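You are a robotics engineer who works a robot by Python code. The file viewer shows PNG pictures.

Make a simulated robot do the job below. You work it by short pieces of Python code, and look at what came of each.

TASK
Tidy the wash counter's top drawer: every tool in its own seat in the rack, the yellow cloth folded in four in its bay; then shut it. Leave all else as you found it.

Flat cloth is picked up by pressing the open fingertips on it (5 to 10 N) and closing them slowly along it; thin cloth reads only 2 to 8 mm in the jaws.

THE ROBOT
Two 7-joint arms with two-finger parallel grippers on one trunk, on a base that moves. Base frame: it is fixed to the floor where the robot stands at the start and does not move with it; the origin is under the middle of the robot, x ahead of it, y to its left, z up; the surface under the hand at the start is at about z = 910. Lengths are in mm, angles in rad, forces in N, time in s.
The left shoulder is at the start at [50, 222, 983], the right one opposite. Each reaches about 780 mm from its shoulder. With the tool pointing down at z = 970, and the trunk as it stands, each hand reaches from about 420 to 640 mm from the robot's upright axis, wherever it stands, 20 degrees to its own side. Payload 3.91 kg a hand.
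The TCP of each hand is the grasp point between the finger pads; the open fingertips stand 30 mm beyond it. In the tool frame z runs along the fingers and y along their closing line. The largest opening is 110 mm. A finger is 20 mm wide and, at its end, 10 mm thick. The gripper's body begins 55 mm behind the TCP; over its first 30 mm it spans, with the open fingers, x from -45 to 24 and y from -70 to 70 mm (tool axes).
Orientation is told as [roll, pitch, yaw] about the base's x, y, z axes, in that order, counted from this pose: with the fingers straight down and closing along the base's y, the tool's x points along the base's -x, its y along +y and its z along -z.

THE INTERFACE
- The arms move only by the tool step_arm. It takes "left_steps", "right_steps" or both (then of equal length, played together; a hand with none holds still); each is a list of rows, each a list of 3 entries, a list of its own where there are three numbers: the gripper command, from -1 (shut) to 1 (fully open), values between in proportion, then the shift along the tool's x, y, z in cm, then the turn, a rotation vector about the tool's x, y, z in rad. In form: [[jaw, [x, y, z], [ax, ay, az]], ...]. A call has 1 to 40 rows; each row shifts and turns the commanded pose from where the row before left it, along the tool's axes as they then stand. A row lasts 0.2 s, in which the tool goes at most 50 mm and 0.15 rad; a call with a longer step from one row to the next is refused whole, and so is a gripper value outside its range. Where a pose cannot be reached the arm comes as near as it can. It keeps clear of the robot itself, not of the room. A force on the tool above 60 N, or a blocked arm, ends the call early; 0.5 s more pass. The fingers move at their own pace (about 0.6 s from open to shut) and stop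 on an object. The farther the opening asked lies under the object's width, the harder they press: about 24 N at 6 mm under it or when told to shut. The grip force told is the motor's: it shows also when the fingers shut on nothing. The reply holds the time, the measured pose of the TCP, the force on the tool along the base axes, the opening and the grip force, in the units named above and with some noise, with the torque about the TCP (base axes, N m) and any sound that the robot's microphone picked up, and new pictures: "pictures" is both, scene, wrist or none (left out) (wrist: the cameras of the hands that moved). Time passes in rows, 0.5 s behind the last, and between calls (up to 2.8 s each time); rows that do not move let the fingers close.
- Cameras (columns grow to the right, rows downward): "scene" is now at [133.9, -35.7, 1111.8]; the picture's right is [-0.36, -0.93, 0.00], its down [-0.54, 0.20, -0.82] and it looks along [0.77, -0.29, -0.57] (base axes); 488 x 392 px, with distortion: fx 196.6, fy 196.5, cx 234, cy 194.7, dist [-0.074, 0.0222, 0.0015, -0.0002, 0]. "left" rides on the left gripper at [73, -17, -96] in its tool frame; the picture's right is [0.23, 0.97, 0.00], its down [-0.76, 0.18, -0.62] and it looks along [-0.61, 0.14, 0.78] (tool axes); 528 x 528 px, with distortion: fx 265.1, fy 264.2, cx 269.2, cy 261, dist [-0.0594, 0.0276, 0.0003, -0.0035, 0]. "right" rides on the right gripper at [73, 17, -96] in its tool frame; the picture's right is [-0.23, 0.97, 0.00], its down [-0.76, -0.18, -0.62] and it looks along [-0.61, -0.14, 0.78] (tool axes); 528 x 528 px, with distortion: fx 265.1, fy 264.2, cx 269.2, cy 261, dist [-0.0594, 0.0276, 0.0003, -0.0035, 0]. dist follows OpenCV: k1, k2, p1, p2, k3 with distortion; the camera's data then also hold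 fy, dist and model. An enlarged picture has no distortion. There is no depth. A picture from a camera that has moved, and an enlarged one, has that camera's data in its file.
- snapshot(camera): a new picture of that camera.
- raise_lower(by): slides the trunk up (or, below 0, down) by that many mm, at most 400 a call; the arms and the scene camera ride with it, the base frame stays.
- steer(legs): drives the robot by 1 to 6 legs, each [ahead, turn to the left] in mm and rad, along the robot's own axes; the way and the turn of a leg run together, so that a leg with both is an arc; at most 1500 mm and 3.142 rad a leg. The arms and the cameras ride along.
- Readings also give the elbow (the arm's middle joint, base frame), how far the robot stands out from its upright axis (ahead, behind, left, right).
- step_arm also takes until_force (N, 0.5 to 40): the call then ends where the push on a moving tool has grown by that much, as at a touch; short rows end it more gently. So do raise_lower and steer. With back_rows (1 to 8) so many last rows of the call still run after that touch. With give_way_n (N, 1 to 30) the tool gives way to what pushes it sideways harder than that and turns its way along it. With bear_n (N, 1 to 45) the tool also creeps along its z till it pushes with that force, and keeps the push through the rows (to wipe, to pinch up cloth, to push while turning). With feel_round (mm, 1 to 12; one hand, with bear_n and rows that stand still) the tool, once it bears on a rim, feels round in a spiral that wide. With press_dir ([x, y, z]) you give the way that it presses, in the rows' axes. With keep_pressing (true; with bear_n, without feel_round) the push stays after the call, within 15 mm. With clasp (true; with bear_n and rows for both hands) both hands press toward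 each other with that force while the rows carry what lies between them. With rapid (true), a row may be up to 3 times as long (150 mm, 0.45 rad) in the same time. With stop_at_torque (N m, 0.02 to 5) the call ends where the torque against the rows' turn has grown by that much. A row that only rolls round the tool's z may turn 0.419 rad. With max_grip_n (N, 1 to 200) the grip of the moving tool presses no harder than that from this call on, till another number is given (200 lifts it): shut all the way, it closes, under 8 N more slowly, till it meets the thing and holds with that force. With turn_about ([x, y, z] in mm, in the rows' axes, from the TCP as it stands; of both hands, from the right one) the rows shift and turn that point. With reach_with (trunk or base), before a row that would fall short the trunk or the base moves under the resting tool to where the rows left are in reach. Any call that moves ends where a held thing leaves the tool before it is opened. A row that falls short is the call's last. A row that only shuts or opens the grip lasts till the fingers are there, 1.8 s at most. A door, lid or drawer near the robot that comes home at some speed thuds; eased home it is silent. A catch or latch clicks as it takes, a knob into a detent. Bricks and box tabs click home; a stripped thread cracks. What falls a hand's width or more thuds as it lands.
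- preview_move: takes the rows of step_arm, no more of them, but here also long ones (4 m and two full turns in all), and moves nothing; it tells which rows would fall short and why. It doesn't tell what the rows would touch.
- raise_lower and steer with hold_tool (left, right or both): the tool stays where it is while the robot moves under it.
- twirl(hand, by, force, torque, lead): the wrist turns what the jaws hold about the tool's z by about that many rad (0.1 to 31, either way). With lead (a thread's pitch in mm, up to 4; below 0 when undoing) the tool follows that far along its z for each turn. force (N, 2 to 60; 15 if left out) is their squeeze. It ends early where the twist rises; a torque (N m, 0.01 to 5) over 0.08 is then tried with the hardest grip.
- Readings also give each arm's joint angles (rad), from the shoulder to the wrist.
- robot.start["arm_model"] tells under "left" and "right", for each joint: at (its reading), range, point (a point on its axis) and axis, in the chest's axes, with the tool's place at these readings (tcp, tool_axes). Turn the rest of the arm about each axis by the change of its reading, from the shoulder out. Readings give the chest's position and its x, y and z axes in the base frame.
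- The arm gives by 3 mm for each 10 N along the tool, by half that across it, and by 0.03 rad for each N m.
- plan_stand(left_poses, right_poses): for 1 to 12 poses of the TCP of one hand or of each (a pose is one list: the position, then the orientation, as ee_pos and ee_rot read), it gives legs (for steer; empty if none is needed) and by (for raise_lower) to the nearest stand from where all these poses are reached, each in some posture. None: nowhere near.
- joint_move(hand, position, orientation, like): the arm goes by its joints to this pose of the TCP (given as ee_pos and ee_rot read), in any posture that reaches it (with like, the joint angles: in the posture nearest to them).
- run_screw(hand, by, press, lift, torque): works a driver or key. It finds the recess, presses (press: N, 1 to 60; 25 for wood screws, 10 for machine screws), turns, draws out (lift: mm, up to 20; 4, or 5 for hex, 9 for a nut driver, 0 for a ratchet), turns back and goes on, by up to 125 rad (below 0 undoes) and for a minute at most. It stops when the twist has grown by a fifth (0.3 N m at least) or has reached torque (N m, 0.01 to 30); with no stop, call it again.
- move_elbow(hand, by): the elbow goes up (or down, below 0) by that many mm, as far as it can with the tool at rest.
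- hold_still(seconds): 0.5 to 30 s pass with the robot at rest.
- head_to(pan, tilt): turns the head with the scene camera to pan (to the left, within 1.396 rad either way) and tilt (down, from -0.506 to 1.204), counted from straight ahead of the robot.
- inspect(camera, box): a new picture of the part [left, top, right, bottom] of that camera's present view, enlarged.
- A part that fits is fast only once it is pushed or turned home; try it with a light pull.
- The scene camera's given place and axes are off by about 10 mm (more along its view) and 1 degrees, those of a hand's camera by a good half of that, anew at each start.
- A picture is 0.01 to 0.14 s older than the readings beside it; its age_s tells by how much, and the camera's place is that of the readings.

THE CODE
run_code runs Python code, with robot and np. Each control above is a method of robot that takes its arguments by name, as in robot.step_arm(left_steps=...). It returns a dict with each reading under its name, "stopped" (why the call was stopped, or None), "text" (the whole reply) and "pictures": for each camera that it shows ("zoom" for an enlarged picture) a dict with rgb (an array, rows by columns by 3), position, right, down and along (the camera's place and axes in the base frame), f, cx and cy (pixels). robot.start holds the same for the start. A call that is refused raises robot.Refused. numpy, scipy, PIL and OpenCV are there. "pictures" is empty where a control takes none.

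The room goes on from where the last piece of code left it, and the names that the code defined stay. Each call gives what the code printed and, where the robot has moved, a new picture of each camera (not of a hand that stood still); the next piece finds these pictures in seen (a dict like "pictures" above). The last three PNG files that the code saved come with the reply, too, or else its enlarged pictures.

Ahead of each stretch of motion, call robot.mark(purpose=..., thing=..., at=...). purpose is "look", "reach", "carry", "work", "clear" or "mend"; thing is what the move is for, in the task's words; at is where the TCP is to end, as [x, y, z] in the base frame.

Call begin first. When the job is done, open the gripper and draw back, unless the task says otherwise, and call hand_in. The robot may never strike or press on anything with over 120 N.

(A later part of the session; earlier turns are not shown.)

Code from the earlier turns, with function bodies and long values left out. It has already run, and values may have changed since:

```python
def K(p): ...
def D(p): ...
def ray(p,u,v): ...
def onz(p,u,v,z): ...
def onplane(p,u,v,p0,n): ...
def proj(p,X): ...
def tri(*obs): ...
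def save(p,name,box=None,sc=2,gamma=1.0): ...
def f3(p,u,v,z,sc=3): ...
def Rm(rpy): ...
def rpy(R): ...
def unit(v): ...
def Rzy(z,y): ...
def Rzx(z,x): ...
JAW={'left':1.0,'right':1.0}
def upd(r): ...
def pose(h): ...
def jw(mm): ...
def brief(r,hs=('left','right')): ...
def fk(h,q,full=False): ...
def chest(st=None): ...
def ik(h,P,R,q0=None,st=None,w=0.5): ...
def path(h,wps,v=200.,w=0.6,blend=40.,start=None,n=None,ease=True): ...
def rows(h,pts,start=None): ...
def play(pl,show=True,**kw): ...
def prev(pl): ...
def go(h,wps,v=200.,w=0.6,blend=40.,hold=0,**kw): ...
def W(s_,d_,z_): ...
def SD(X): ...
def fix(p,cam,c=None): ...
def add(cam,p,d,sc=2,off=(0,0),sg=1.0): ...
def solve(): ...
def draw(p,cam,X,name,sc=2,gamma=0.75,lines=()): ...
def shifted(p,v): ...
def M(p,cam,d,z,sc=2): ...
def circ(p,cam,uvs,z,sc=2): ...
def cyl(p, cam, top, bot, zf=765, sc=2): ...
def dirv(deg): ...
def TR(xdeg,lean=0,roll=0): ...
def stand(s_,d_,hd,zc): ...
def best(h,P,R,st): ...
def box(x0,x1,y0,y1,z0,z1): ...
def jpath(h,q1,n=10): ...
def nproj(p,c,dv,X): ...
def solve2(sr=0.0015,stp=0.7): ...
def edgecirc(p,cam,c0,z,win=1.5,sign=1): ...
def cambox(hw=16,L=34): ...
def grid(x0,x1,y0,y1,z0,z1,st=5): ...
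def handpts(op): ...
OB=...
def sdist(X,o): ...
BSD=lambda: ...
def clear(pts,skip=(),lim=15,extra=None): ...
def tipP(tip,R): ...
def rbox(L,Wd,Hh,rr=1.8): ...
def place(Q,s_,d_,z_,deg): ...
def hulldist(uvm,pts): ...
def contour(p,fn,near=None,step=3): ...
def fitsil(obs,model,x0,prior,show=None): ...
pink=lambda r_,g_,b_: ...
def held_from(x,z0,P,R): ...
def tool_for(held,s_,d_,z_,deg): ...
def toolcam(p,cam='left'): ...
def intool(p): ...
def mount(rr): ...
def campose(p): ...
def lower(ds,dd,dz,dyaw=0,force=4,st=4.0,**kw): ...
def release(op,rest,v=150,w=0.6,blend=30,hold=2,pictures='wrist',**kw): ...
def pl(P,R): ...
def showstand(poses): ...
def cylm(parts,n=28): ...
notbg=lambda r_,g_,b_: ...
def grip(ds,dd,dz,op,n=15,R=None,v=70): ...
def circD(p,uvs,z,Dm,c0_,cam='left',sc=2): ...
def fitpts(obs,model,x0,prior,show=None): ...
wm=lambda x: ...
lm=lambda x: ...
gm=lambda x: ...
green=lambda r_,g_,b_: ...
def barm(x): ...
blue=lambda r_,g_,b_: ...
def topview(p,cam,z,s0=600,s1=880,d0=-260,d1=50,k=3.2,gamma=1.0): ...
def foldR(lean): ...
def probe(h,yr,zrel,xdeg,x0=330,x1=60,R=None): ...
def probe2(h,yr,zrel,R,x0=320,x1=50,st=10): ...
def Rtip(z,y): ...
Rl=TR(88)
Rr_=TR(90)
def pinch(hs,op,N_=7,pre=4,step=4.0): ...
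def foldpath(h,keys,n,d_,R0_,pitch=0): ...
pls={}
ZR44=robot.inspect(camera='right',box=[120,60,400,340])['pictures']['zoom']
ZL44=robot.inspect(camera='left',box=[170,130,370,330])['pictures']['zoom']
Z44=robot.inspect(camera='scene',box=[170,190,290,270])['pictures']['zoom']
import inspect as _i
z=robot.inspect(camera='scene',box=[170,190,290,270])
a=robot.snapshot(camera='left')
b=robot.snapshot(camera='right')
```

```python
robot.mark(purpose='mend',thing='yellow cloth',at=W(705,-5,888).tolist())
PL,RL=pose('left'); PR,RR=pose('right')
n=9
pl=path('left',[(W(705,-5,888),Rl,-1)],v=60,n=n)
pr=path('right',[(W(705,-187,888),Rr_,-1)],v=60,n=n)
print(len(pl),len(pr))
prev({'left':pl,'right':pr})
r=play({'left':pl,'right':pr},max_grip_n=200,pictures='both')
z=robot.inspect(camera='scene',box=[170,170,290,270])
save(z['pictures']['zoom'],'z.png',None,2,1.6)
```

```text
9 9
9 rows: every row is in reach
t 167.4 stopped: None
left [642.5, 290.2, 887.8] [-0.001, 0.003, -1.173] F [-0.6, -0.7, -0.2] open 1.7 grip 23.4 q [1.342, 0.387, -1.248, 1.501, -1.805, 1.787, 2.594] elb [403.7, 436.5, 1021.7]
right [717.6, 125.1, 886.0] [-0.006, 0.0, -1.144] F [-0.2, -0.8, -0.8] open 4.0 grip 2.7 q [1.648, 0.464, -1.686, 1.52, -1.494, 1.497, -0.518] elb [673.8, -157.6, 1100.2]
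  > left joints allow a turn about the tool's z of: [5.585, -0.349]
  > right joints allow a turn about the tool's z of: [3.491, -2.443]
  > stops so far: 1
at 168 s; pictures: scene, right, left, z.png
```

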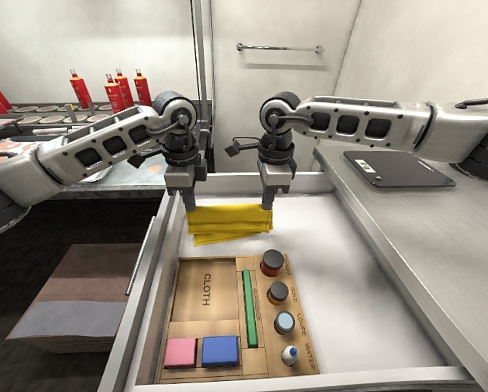

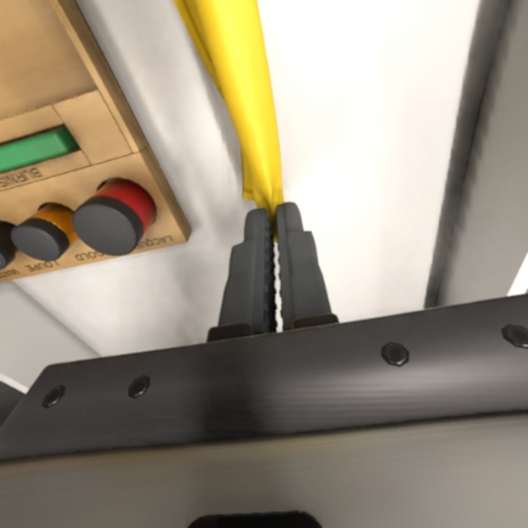

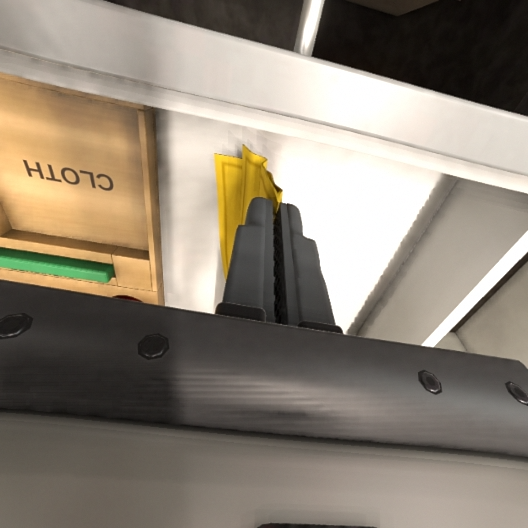

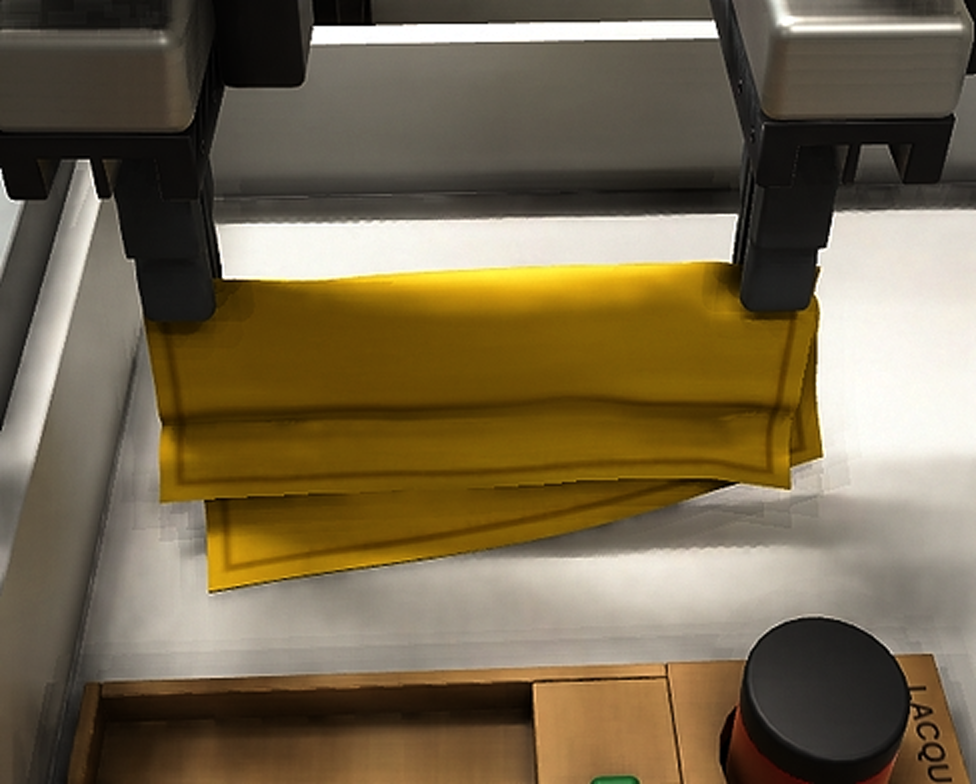

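```python
zs=z['pictures']['zoom']
zl=robot.inspect(camera='left',box=[180,120,330,270])['pictures']['zoom']
zr=robot.inspect(camera='right',box=[150,0,370,240])['pictures']['zoom']
save(zl,'zl.png',None,2,1.5); save(zr,'zr.png',None,2,1.3)
print(zl['rgb'].shape, zr['rgb'].shape)
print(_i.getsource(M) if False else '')
M(zs,'scene',{'backL':(209,590),'backR':(822,457),'nearL':(161,501),'nearR':(790,488)},767)
```

```text
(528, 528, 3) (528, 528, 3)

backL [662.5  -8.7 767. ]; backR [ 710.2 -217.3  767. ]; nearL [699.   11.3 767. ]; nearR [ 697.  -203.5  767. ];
at 168 s; pictures: zl.png, zr.png
```

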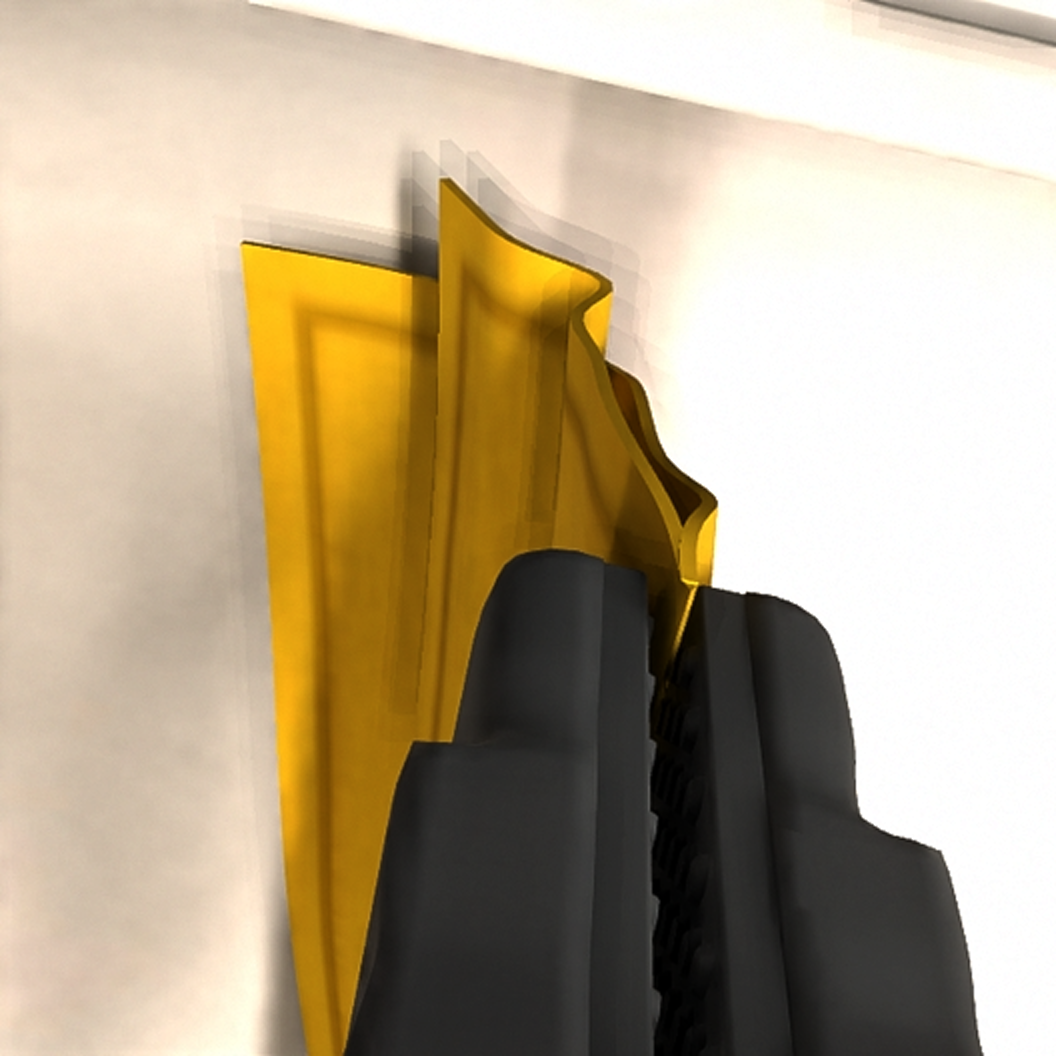

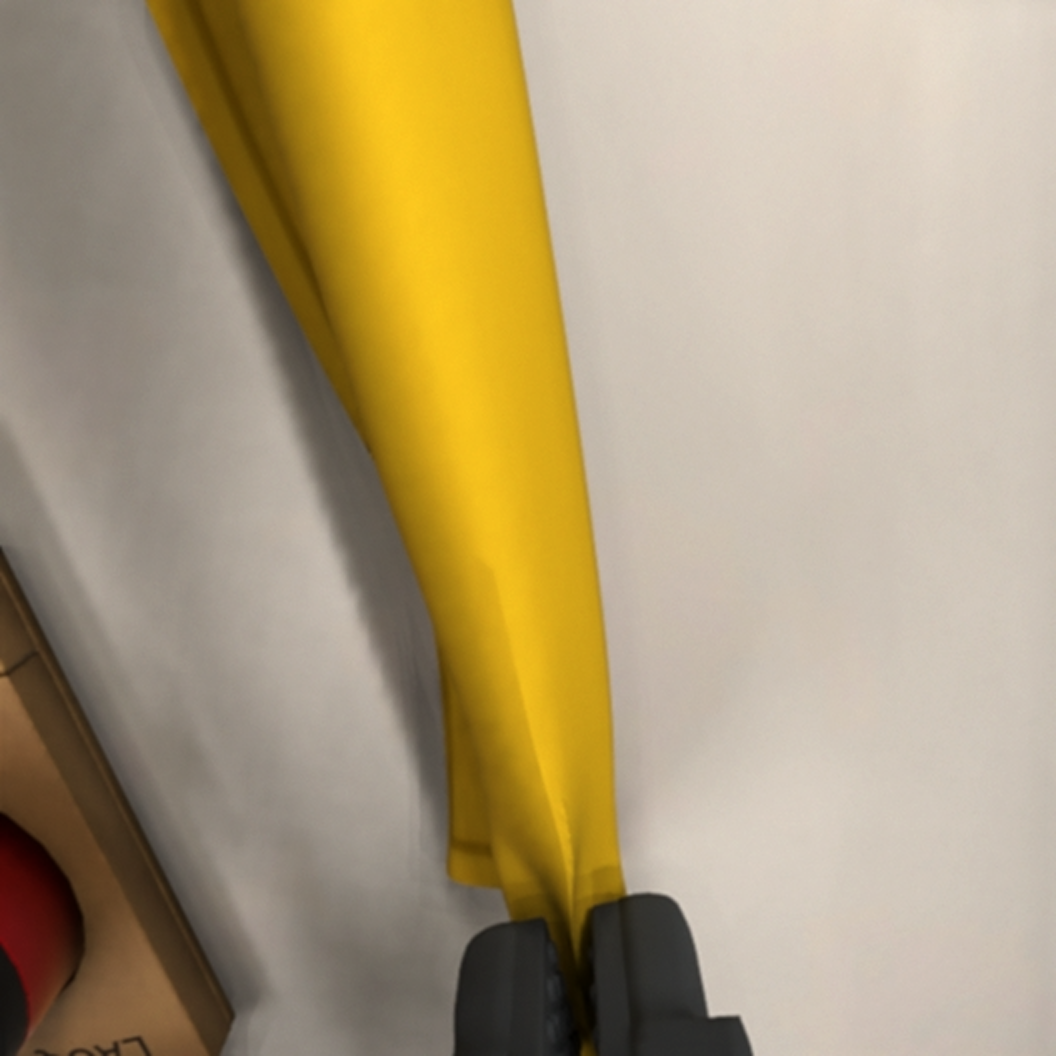

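```python
fs=fix(zs,'scene'); fl=fix(zl,'left')
import dis
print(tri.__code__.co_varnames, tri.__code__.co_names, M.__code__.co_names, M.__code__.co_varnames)
def T2(a,b):
    try:
        return tri((fs,a[0]/2,a[1]/2),(fl,b[0]/2,b[1]/2))
    except Exception as e: return e
for nm,a,b in [('nearL',(161,501),(443,179)),('backL',(209,590),(243,242)),('kink',(161,422),(572,315))]:
    t=T2(a,b); print(nm,t)
    try: print(SD(t[0] if isinstance(t,tuple) else t).round(1))
    except Exception as e: print(e)
```

```text
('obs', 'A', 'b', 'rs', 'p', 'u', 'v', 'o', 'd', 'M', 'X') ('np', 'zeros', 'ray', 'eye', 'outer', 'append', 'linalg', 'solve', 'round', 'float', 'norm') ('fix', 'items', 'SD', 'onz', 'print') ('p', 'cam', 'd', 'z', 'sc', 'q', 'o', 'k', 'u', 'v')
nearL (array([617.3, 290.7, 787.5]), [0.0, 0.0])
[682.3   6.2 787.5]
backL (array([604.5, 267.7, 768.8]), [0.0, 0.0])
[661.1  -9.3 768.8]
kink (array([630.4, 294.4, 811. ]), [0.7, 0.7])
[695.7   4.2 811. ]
at 168 s; pictures: none, as the robot has not moved
```

```python
for nm,a,b in [('nearR',(790,488),(450,880))]:
    t=tri((fs,a[0]/2,a[1]/2),(zr,b[0]/2,b[1]/2)); print(nm,SD(t[0]).round(1),t[1])
print(SD(np.array(fs['position'])).round(1))
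for zz in [767,772,777,782,787,792]:
    M(zs,'scene',{'backR':(822,457),'nearR':(790,488),'backmid':(520,545),'nearmid':(480,489),'pinchR':(820,268)},zz)
z2=robot.inspect(camera='scene',box=[245,190,290,240])['pictures']['zoom']
save(z2,'z2.png',None,2,1.7)
z3=robot.inspect(camera='right',box=[225,160,325,260])['pictures']['zoom']
save(z3,'z3.png',None,2,1.5)
```

```text
nearR [ 680.5 -197.7  787.3] [0.3, 0.3]
[ 367.4  -88.8 1180.2]
backR [ 710.2 -217.3  767. ]; nearR [ 697.  -203.5  767. ]; backmid [ 676.5 -109.5  767. ]; nearmid [700.3 -96.8 767. ]; pinchR [ 807.1 -236.   767. ]; 
backR [ 706.1 -215.8  772. ]; nearR [ 693.  -202.1  772. ]; backmid [ 672.7 -109.2  772. ]; nearmid [696.3 -96.7 772. ]; pinchR [ 801.8 -234.2  772. ]; 
backR [ 701.9 -214.2  777. ]; nearR [ 689.  -200.8  777. ]; backmid [ 669. -109.  777.]; nearmid [692.3 -96.7 777. ]; pinchR [ 796.5 -232.5  777. ]; 
backR [ 697.8 -212.7  782. ]; nearR [ 685.  -199.4  782. ]; backmid [ 665.3 -108.7  782. ]; nearmid [688.2 -96.6 782. ]; pinchR [ 791.2 -230.7  782. ]; 
backR [ 693.6 -211.1  787. ]; nearR [ 681. -198.  787.]; backmid [ 661.5 -108.5  787. ]; nearmid [684.2 -96.5 787. ]; pinchR [ 785.8 -228.9  787. ]; 
backR [ 689.5 -209.6  792. ]; nearR [ 677.  -196.6  792. ]; backmid [ 657.8 -108.2  792. ]; nearmid [680.2 -96.4 792. ]; pinchR [ 780.5 -227.1  792. ];
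at 168 s; pictures: z2.png, z3.png
```

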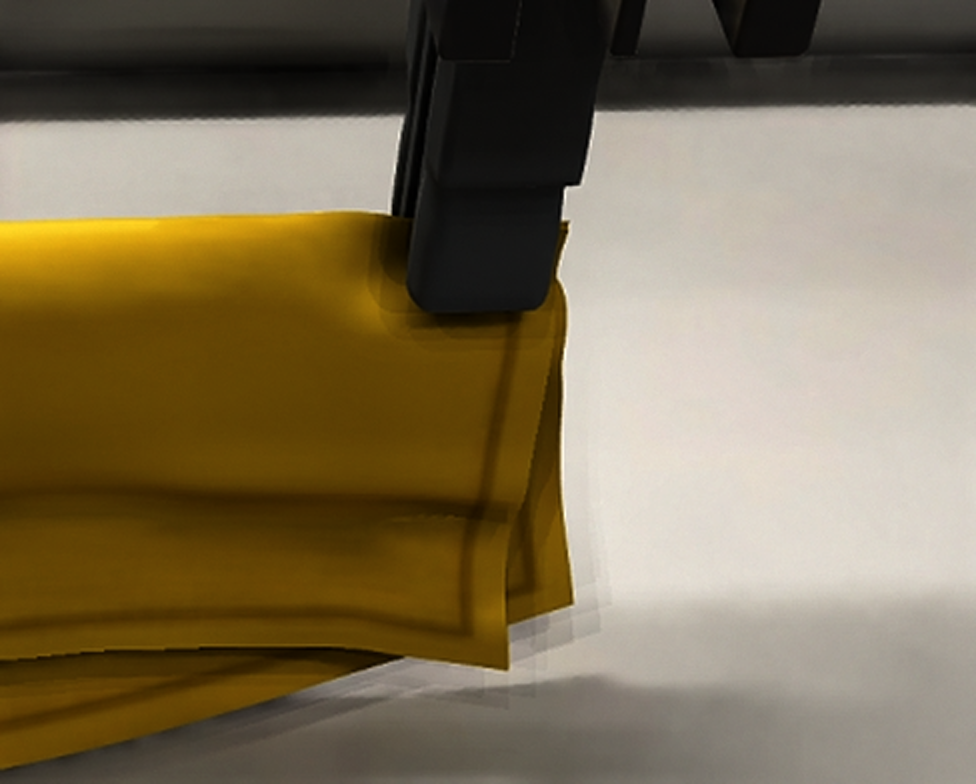

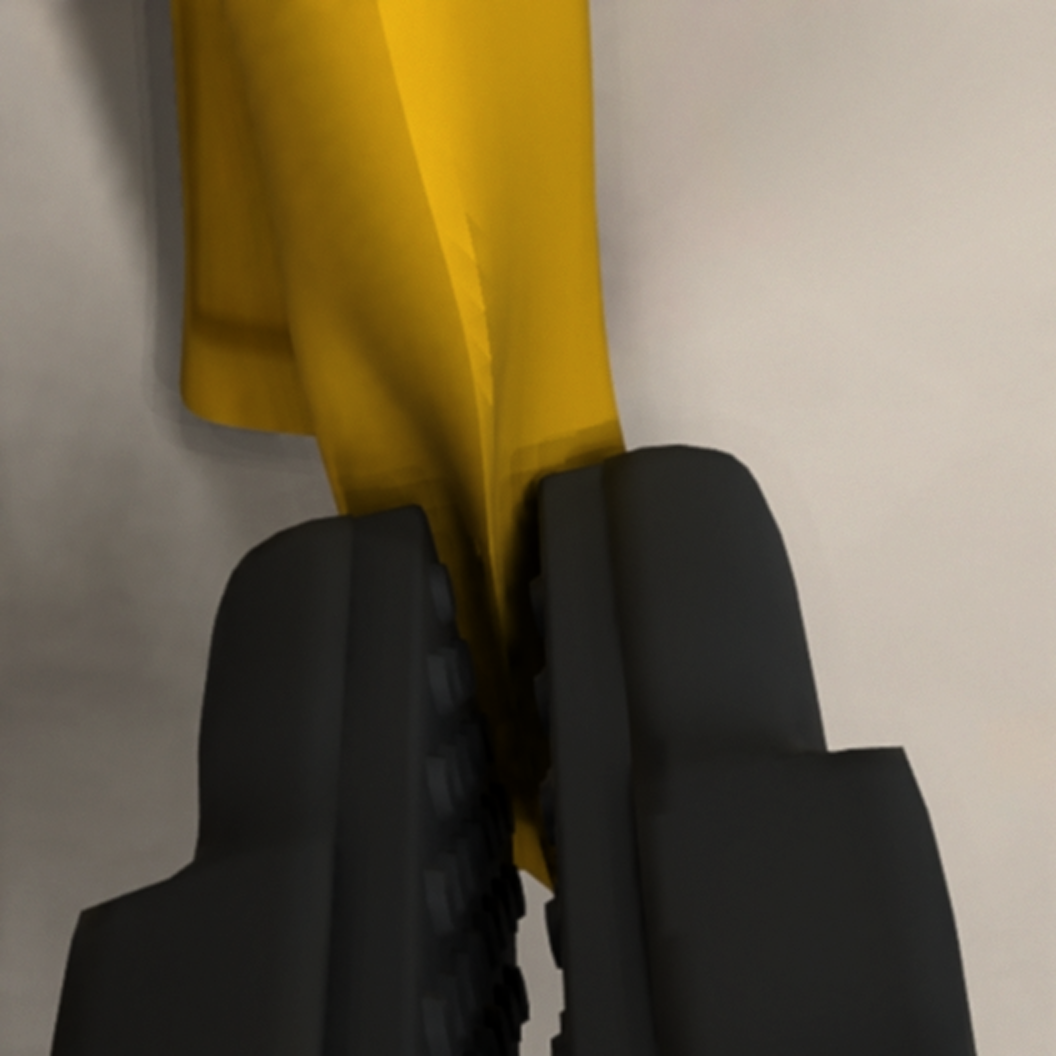

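```python
robot.mark(purpose='work',thing='yellow cloth',at=W(674,-5,884).tolist())
n=5
pl=path('left',[(W(674,-5,884),Rl,-1)],v=60,n=n)
pr=path('right',[(W(671,-187,889),Rr_,-1)],v=60,n=n)
r=play({'left':pl,'right':pr},pictures='none')
zs=robot.inspect(camera='scene',box=[170,180,290,280])['pictures']['zoom']
zl=robot.inspect(camera='left',box=[190,110,340,260])['pictures']['zoom']
save(zs,'z.png',None,2,1.6); save(zl,'zl.png',None,2,1.5)
```

```text
t 168.8 stopped: None
left [615.5, 275.3, 883.7] [-0.001, 0.003, -1.173] F [0.2, -0.6, 0.0] open 1.7 grip 24.5 q [1.311, 0.431, -1.244, 1.648, -1.796, 1.799, 2.691] elb [391.3, 446.1, 1011.3]
right [688.3, 110.1, 889.8] [-0.002, 0.001, -1.133] F [-0.2, 0.0, 0.3] open 4.0 grip 2.4 q [1.66, 0.527, -1.681, 1.688, -1.499, 1.497, -0.422] elb [672.4, -176.0, 1099.4]
  > left joints allow a turn about the tool's z of: [5.585, -0.349]
  > right joints allow a turn about the tool's z of: [3.665, -2.443]
  > stops so far: 1
at 169 s; pictures: scene, right, left, z.png, zl.png
```

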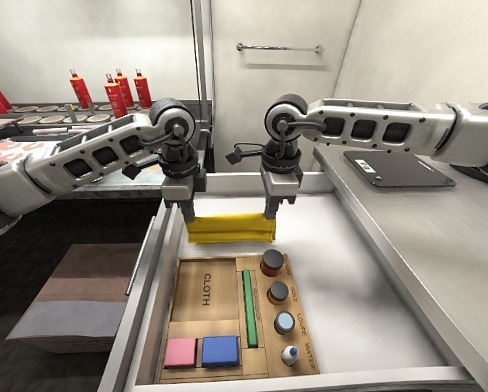

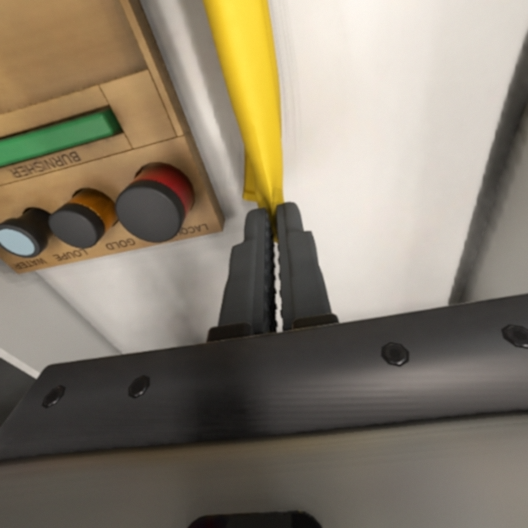

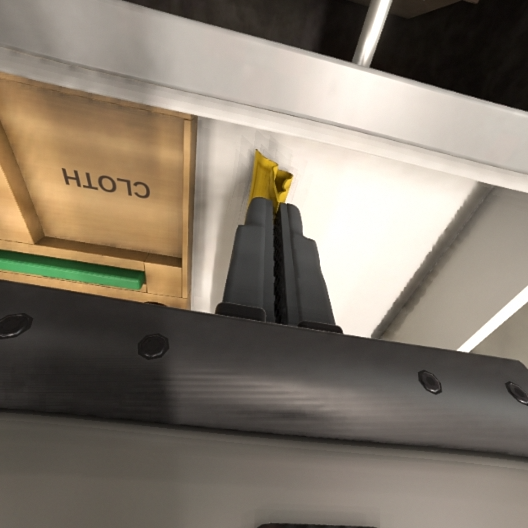

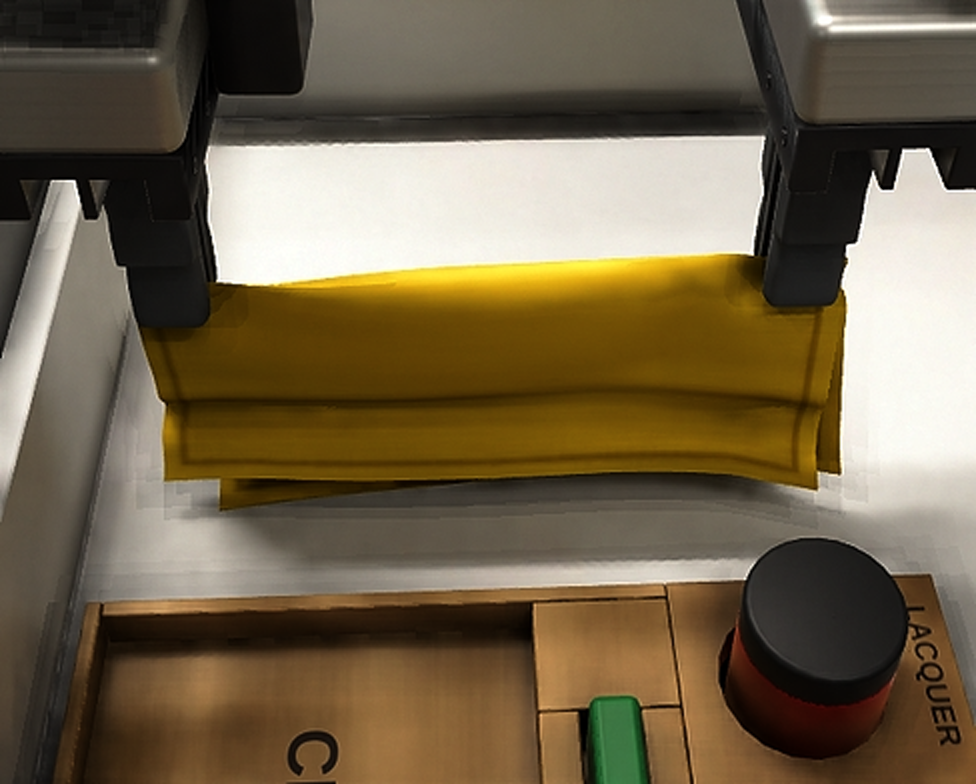

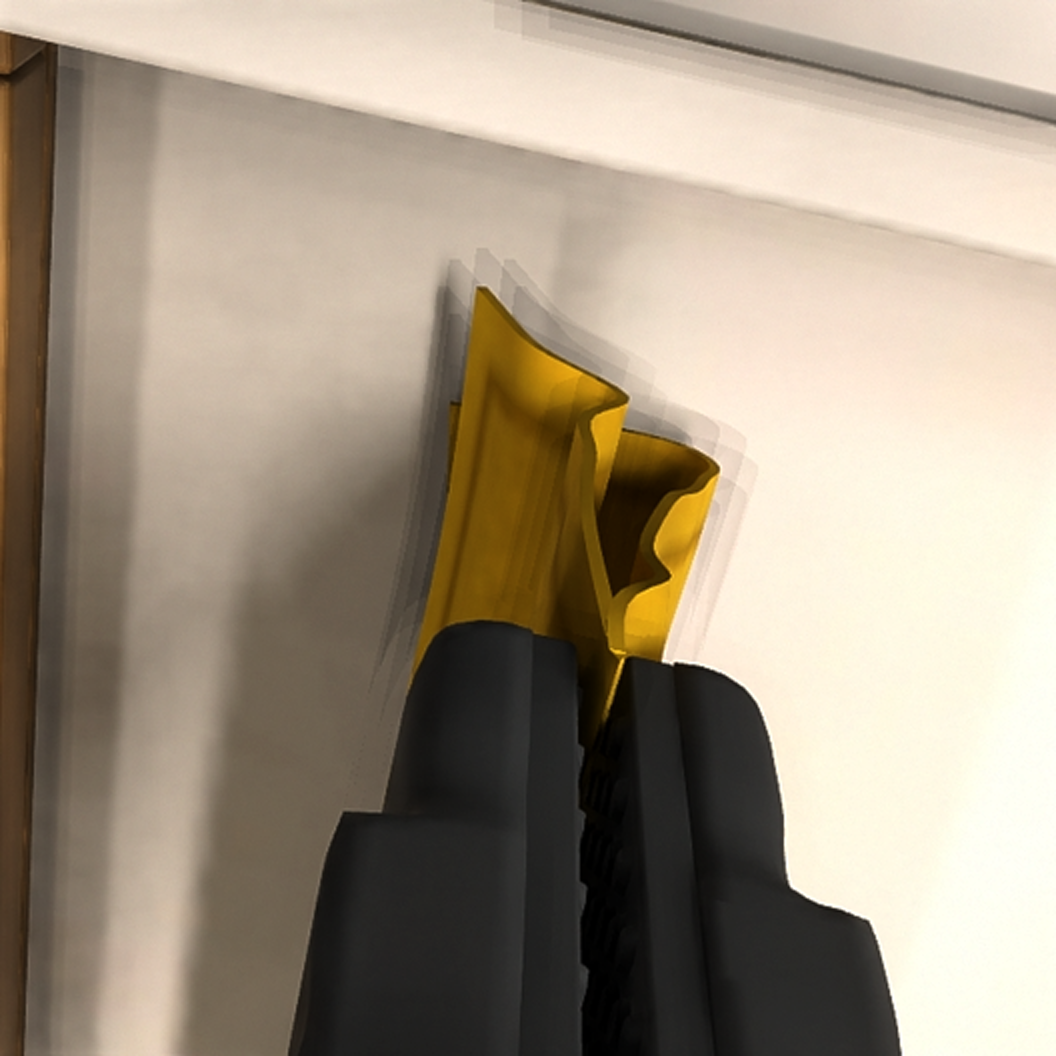

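```python
fs=fix(zs,'scene'); fl=fix(zl,'left')
for nm,a,b in [('nearL',(166,480),(481,287)),('backL',(221,510),(451,403))]:
    t=T2(a,b); print(nm,SD(t[0]).round(1),t[1])
for zz in [767,772,777,782,787,792]:
    M(zs,'scene',{'backR':(840,474),'nearR':(816,489),'nearmid':(520,475)},zz)
```

```text
nearL [665.1   4.3 779.5] [0.6, 0.6]
backL [663.9 -12.  764.9] [0.1, 0.1]
backR [ 669.3 -215.6  767. ]; nearR [ 663.7 -206.4  767. ]; nearmid [ 672.8 -109.3  767. ]; 
backR [ 665.7 -214.   772. ]; nearR [ 660.1 -205.   772. ]; nearmid [ 669.1 -109.1  772. ]; 
backR [ 662.  -212.5  777. ]; nearR [ 656.5 -203.5  777. ]; nearmid [ 665.4 -108.8  777. ]; 
backR [ 658.4 -211.   782. ]; nearR [ 652.9 -202.1  782. ]; nearmid [ 661.7 -108.6  782. ]; 
backR [ 654.7 -209.4  787. ]; nearR [ 649.3 -200.7  787. ]; nearmid [ 658.  -108.4  787. ]; 
backR [ 651.  -207.9  792. ]; nearR [ 645.7 -199.3  792. ]; nearmid [ 654.3 -108.1  792. ];
at 169 s; pictures: none, as the robot has not moved
```

```python
robot.mark(purpose='work',thing='yellow cloth',at=W(749,-20,805).tolist())
n=14
pl=path('left',[(W(677,-17,872),Rl,-1),(W(716,-20,839),Rl,-1),(W(749,-20,805),Rl,-1)],v=50,n=n,blend=8)
pr=path('right',[(W(684,-199,873),Rr_,-1),(W(717,-202,840),Rr_,-1),(W(749,-202,805),Rr_,-1)],v=50,n=n,blend=8)
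for a,b in zip(pl,pr): print(SD(a[0]).round(0),SD(b[0]).round(0))
prev({'left':pl,'right':pr})
r=play({'left':pl,'right':pr},pictures='none')
zs=robot.inspect(camera='scene',box=[170,180,290,280])['pictures']['zoom']
zl=robot.inspect(camera='left',box=[60,130,360,430])['pictures']['zoom']
save(zs,'z.png',None,2,1.6); save(zl,'zl.png',None,2,1.5)
```

```text
[675. -10. 880.] [ 674. -190.  886.]
[677. -15. 873.] [ 679. -195.  880.]
[683. -17. 867.] [ 684. -198.  873.]
[690. -18. 861.] [ 691. -200.  866.]
[697. -19. 855.] [ 697. -200.  860.]
[704. -19. 850.] [ 704. -201.  853.]
[711. -20. 844.] [ 711. -201.  846.]
[717. -20. 838.] [ 717. -202.  840.]
[724. -20. 831.] [ 724. -202.  833.]
[730. -20. 825.] [ 730. -202.  826.]
[736. -20. 818.] [ 736. -202.  819.]
[743. -20. 812.] [ 743. -202.  812.]
[747. -20. 807.] [ 747. -202.  807.]
[749. -20. 805.] [ 749. -202.  805.]
14 rows: every row is in reach
t 172.3 stopped: None
left [688.3, 294.9, 805.1] [-0.001, 0.001, -1.173] F [0.1, -0.5, 1.3] open 1.7 grip 24.5 q [1.258, 0.253, -1.326, 1.183, -1.913, 1.602, 2.428] elb [420.4, 402.7, 992.3]
right [765.1, 129.0, 807.5] [0.003, 0.002, -1.145] F [-0.4, -0.3, 0.3] open 4.0 grip 2.4 q [1.496, 0.398, -1.731, 1.269, -1.585, 1.368, -0.688] elb [672.8, -132.4, 1051.9]
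  > left joints allow a turn about the tool's z of: [5.411, -0.524]
  > right joints allow a turn about the tool's z of: [3.665, -2.269]
  > stops so far: 1
at 172 s; pictures: scene, right, left, z.png, zl.png
```

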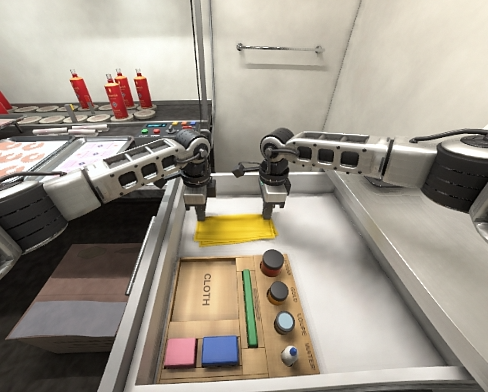

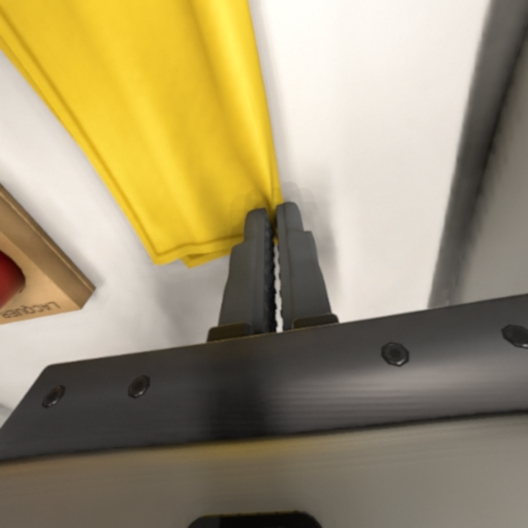

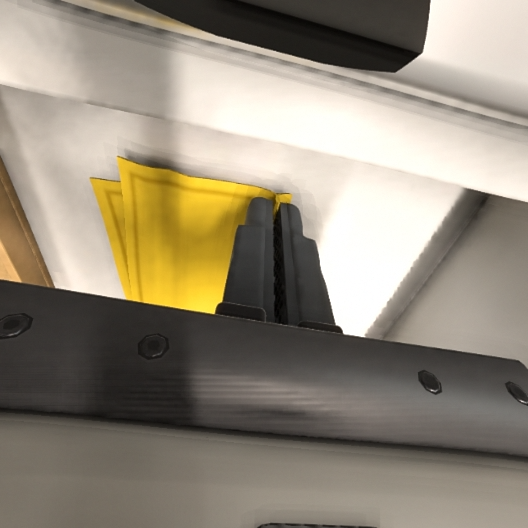

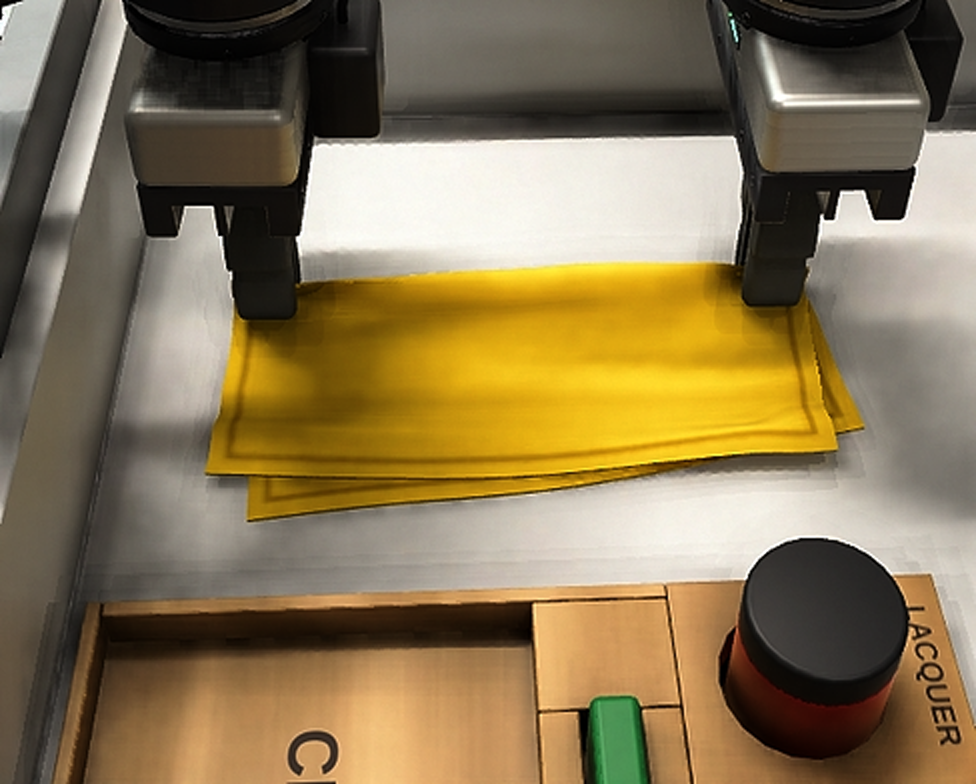

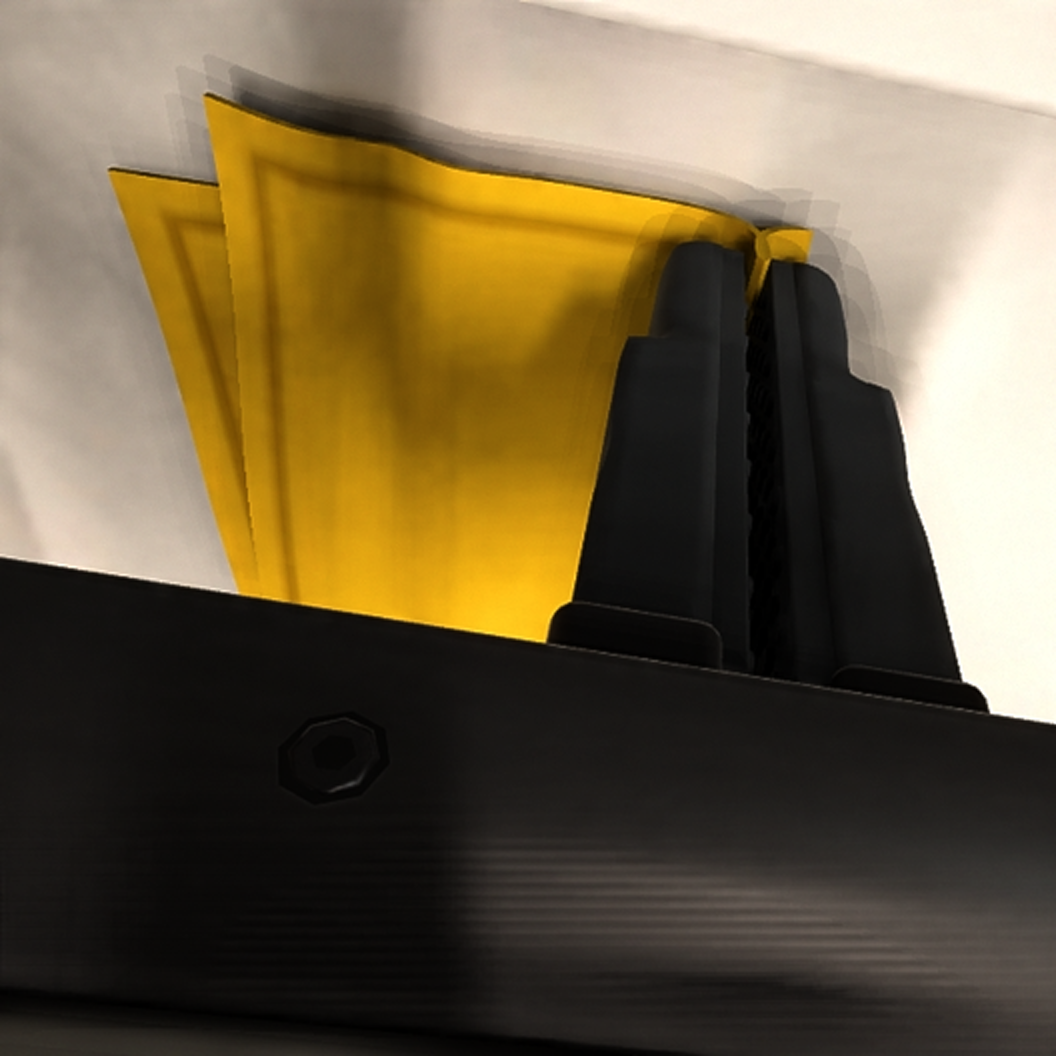

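```python
fs=fix(zs,'scene'); fl=fix(zl,'left')
for nm,a,b in [('nearL',(206,473),(205,94)),('backL',(247,520),(109,169))]:
    t=T2(a,b); print(nm,SD(t[0]).round(1),t[1])
for zz in [767,772]:
    M(zs,'scene',{'backR':(863,429),'nearR':(836,451),'nearmid':(520,476),'foldmid':(520,267)},zz)
M(zl,'left',{'foldL':(811,230),'pinch':(762,232)},770)
zr=robot.inspect(camera='right',box=[130,110,350,330])['pictures']['zoom']
save(zr,'zr.png',None,2,1.3)
```

```text
nearL [674.6  -6.7 770.5] [0.1, 0.1]
backL [658.2 -21.3 767.2] [0.2, 0.2]
backR [ 687.5 -227.2  767. ]; nearR [ 678.6 -216.1  767. ]; nearmid [ 672.3 -109.2  767. ]; foldmid [ 768.  -113.7  767. ]; 
backR [ 683.6 -225.6  772. ]; nearR [ 674.9 -214.5  772. ]; nearmid [ 668.6 -109.   772. ]; foldmid [ 763.2 -113.4  772. ]; 
foldL [756.4  -9.2 770. ]; pinch [749.6 -10.9 770. ];
at 172 s; pictures: zr.png
```

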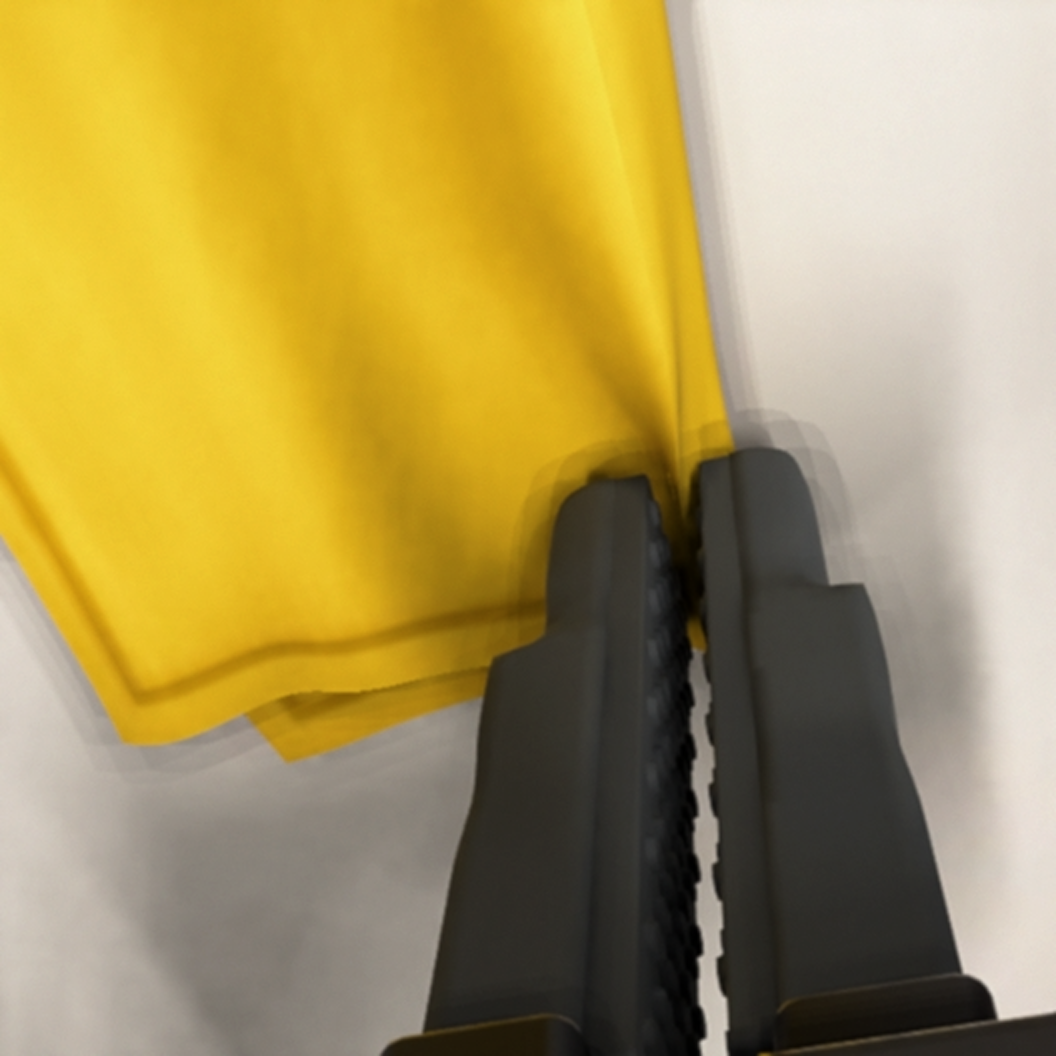

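```python
robot.mark(purpose='work',thing='yellow cloth',at=W(749,-20,799).tolist())
Z=[0,0,0]
seq=[-1]*4+[jw(o) for o in (8,12,16,20,24,27,27)]
rw=[[float(j),Z,Z] for j in seq]
r=robot.step_arm(left_steps=rw,right_steps=rw,bear_n=4,pictures='none')
JAW['left']=JAW['right']=jw(27)
upd(r); brief(r)
zs=robot.inspect(camera='scene',box=[170,180,290,280])['pictures']['zoom']
zl=robot.inspect(camera='left',box=[60,130,360,430])['pictures']['zoom']
zr=robot.inspect(camera='right',box=[110,90,370,350])['pictures']['zoom']
save(zs,'z.png',None,2,1.6); save(zl,'zl.png',None,2,1.5); save(zr,'zr.png',None,2,1.3)
```

```text
t 184.3 stopped: None
left [688.5, 293.5, 799.5] [0.001, 0.002, -1.176] F [0.6, -0.7, 4.4] open 27.0 grip 0.1 q [1.25, 0.25, -1.333, 1.175, -1.918, 1.59, 2.419] elb [421.9, 403.1, 994.6]
right [765.1, 128.9, 800.0] [0.008, -0.002, -1.144] F [-0.2, 0.0, 5.0] open 27.0 grip 0.2 q [1.484, 0.396, -1.733, 1.264, -1.597, 1.356, -0.688] elb [667.9, -139.2, 1050.4]
  > left joints allow a turn about the tool's z of: [5.411, -0.873]
  > right joints allow a turn about the tool's z of: [3.665, -2.269]
  > stops so far: 1
at 184 s; pictures: scene, right, left, z.png, zl.png, zr.png
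```

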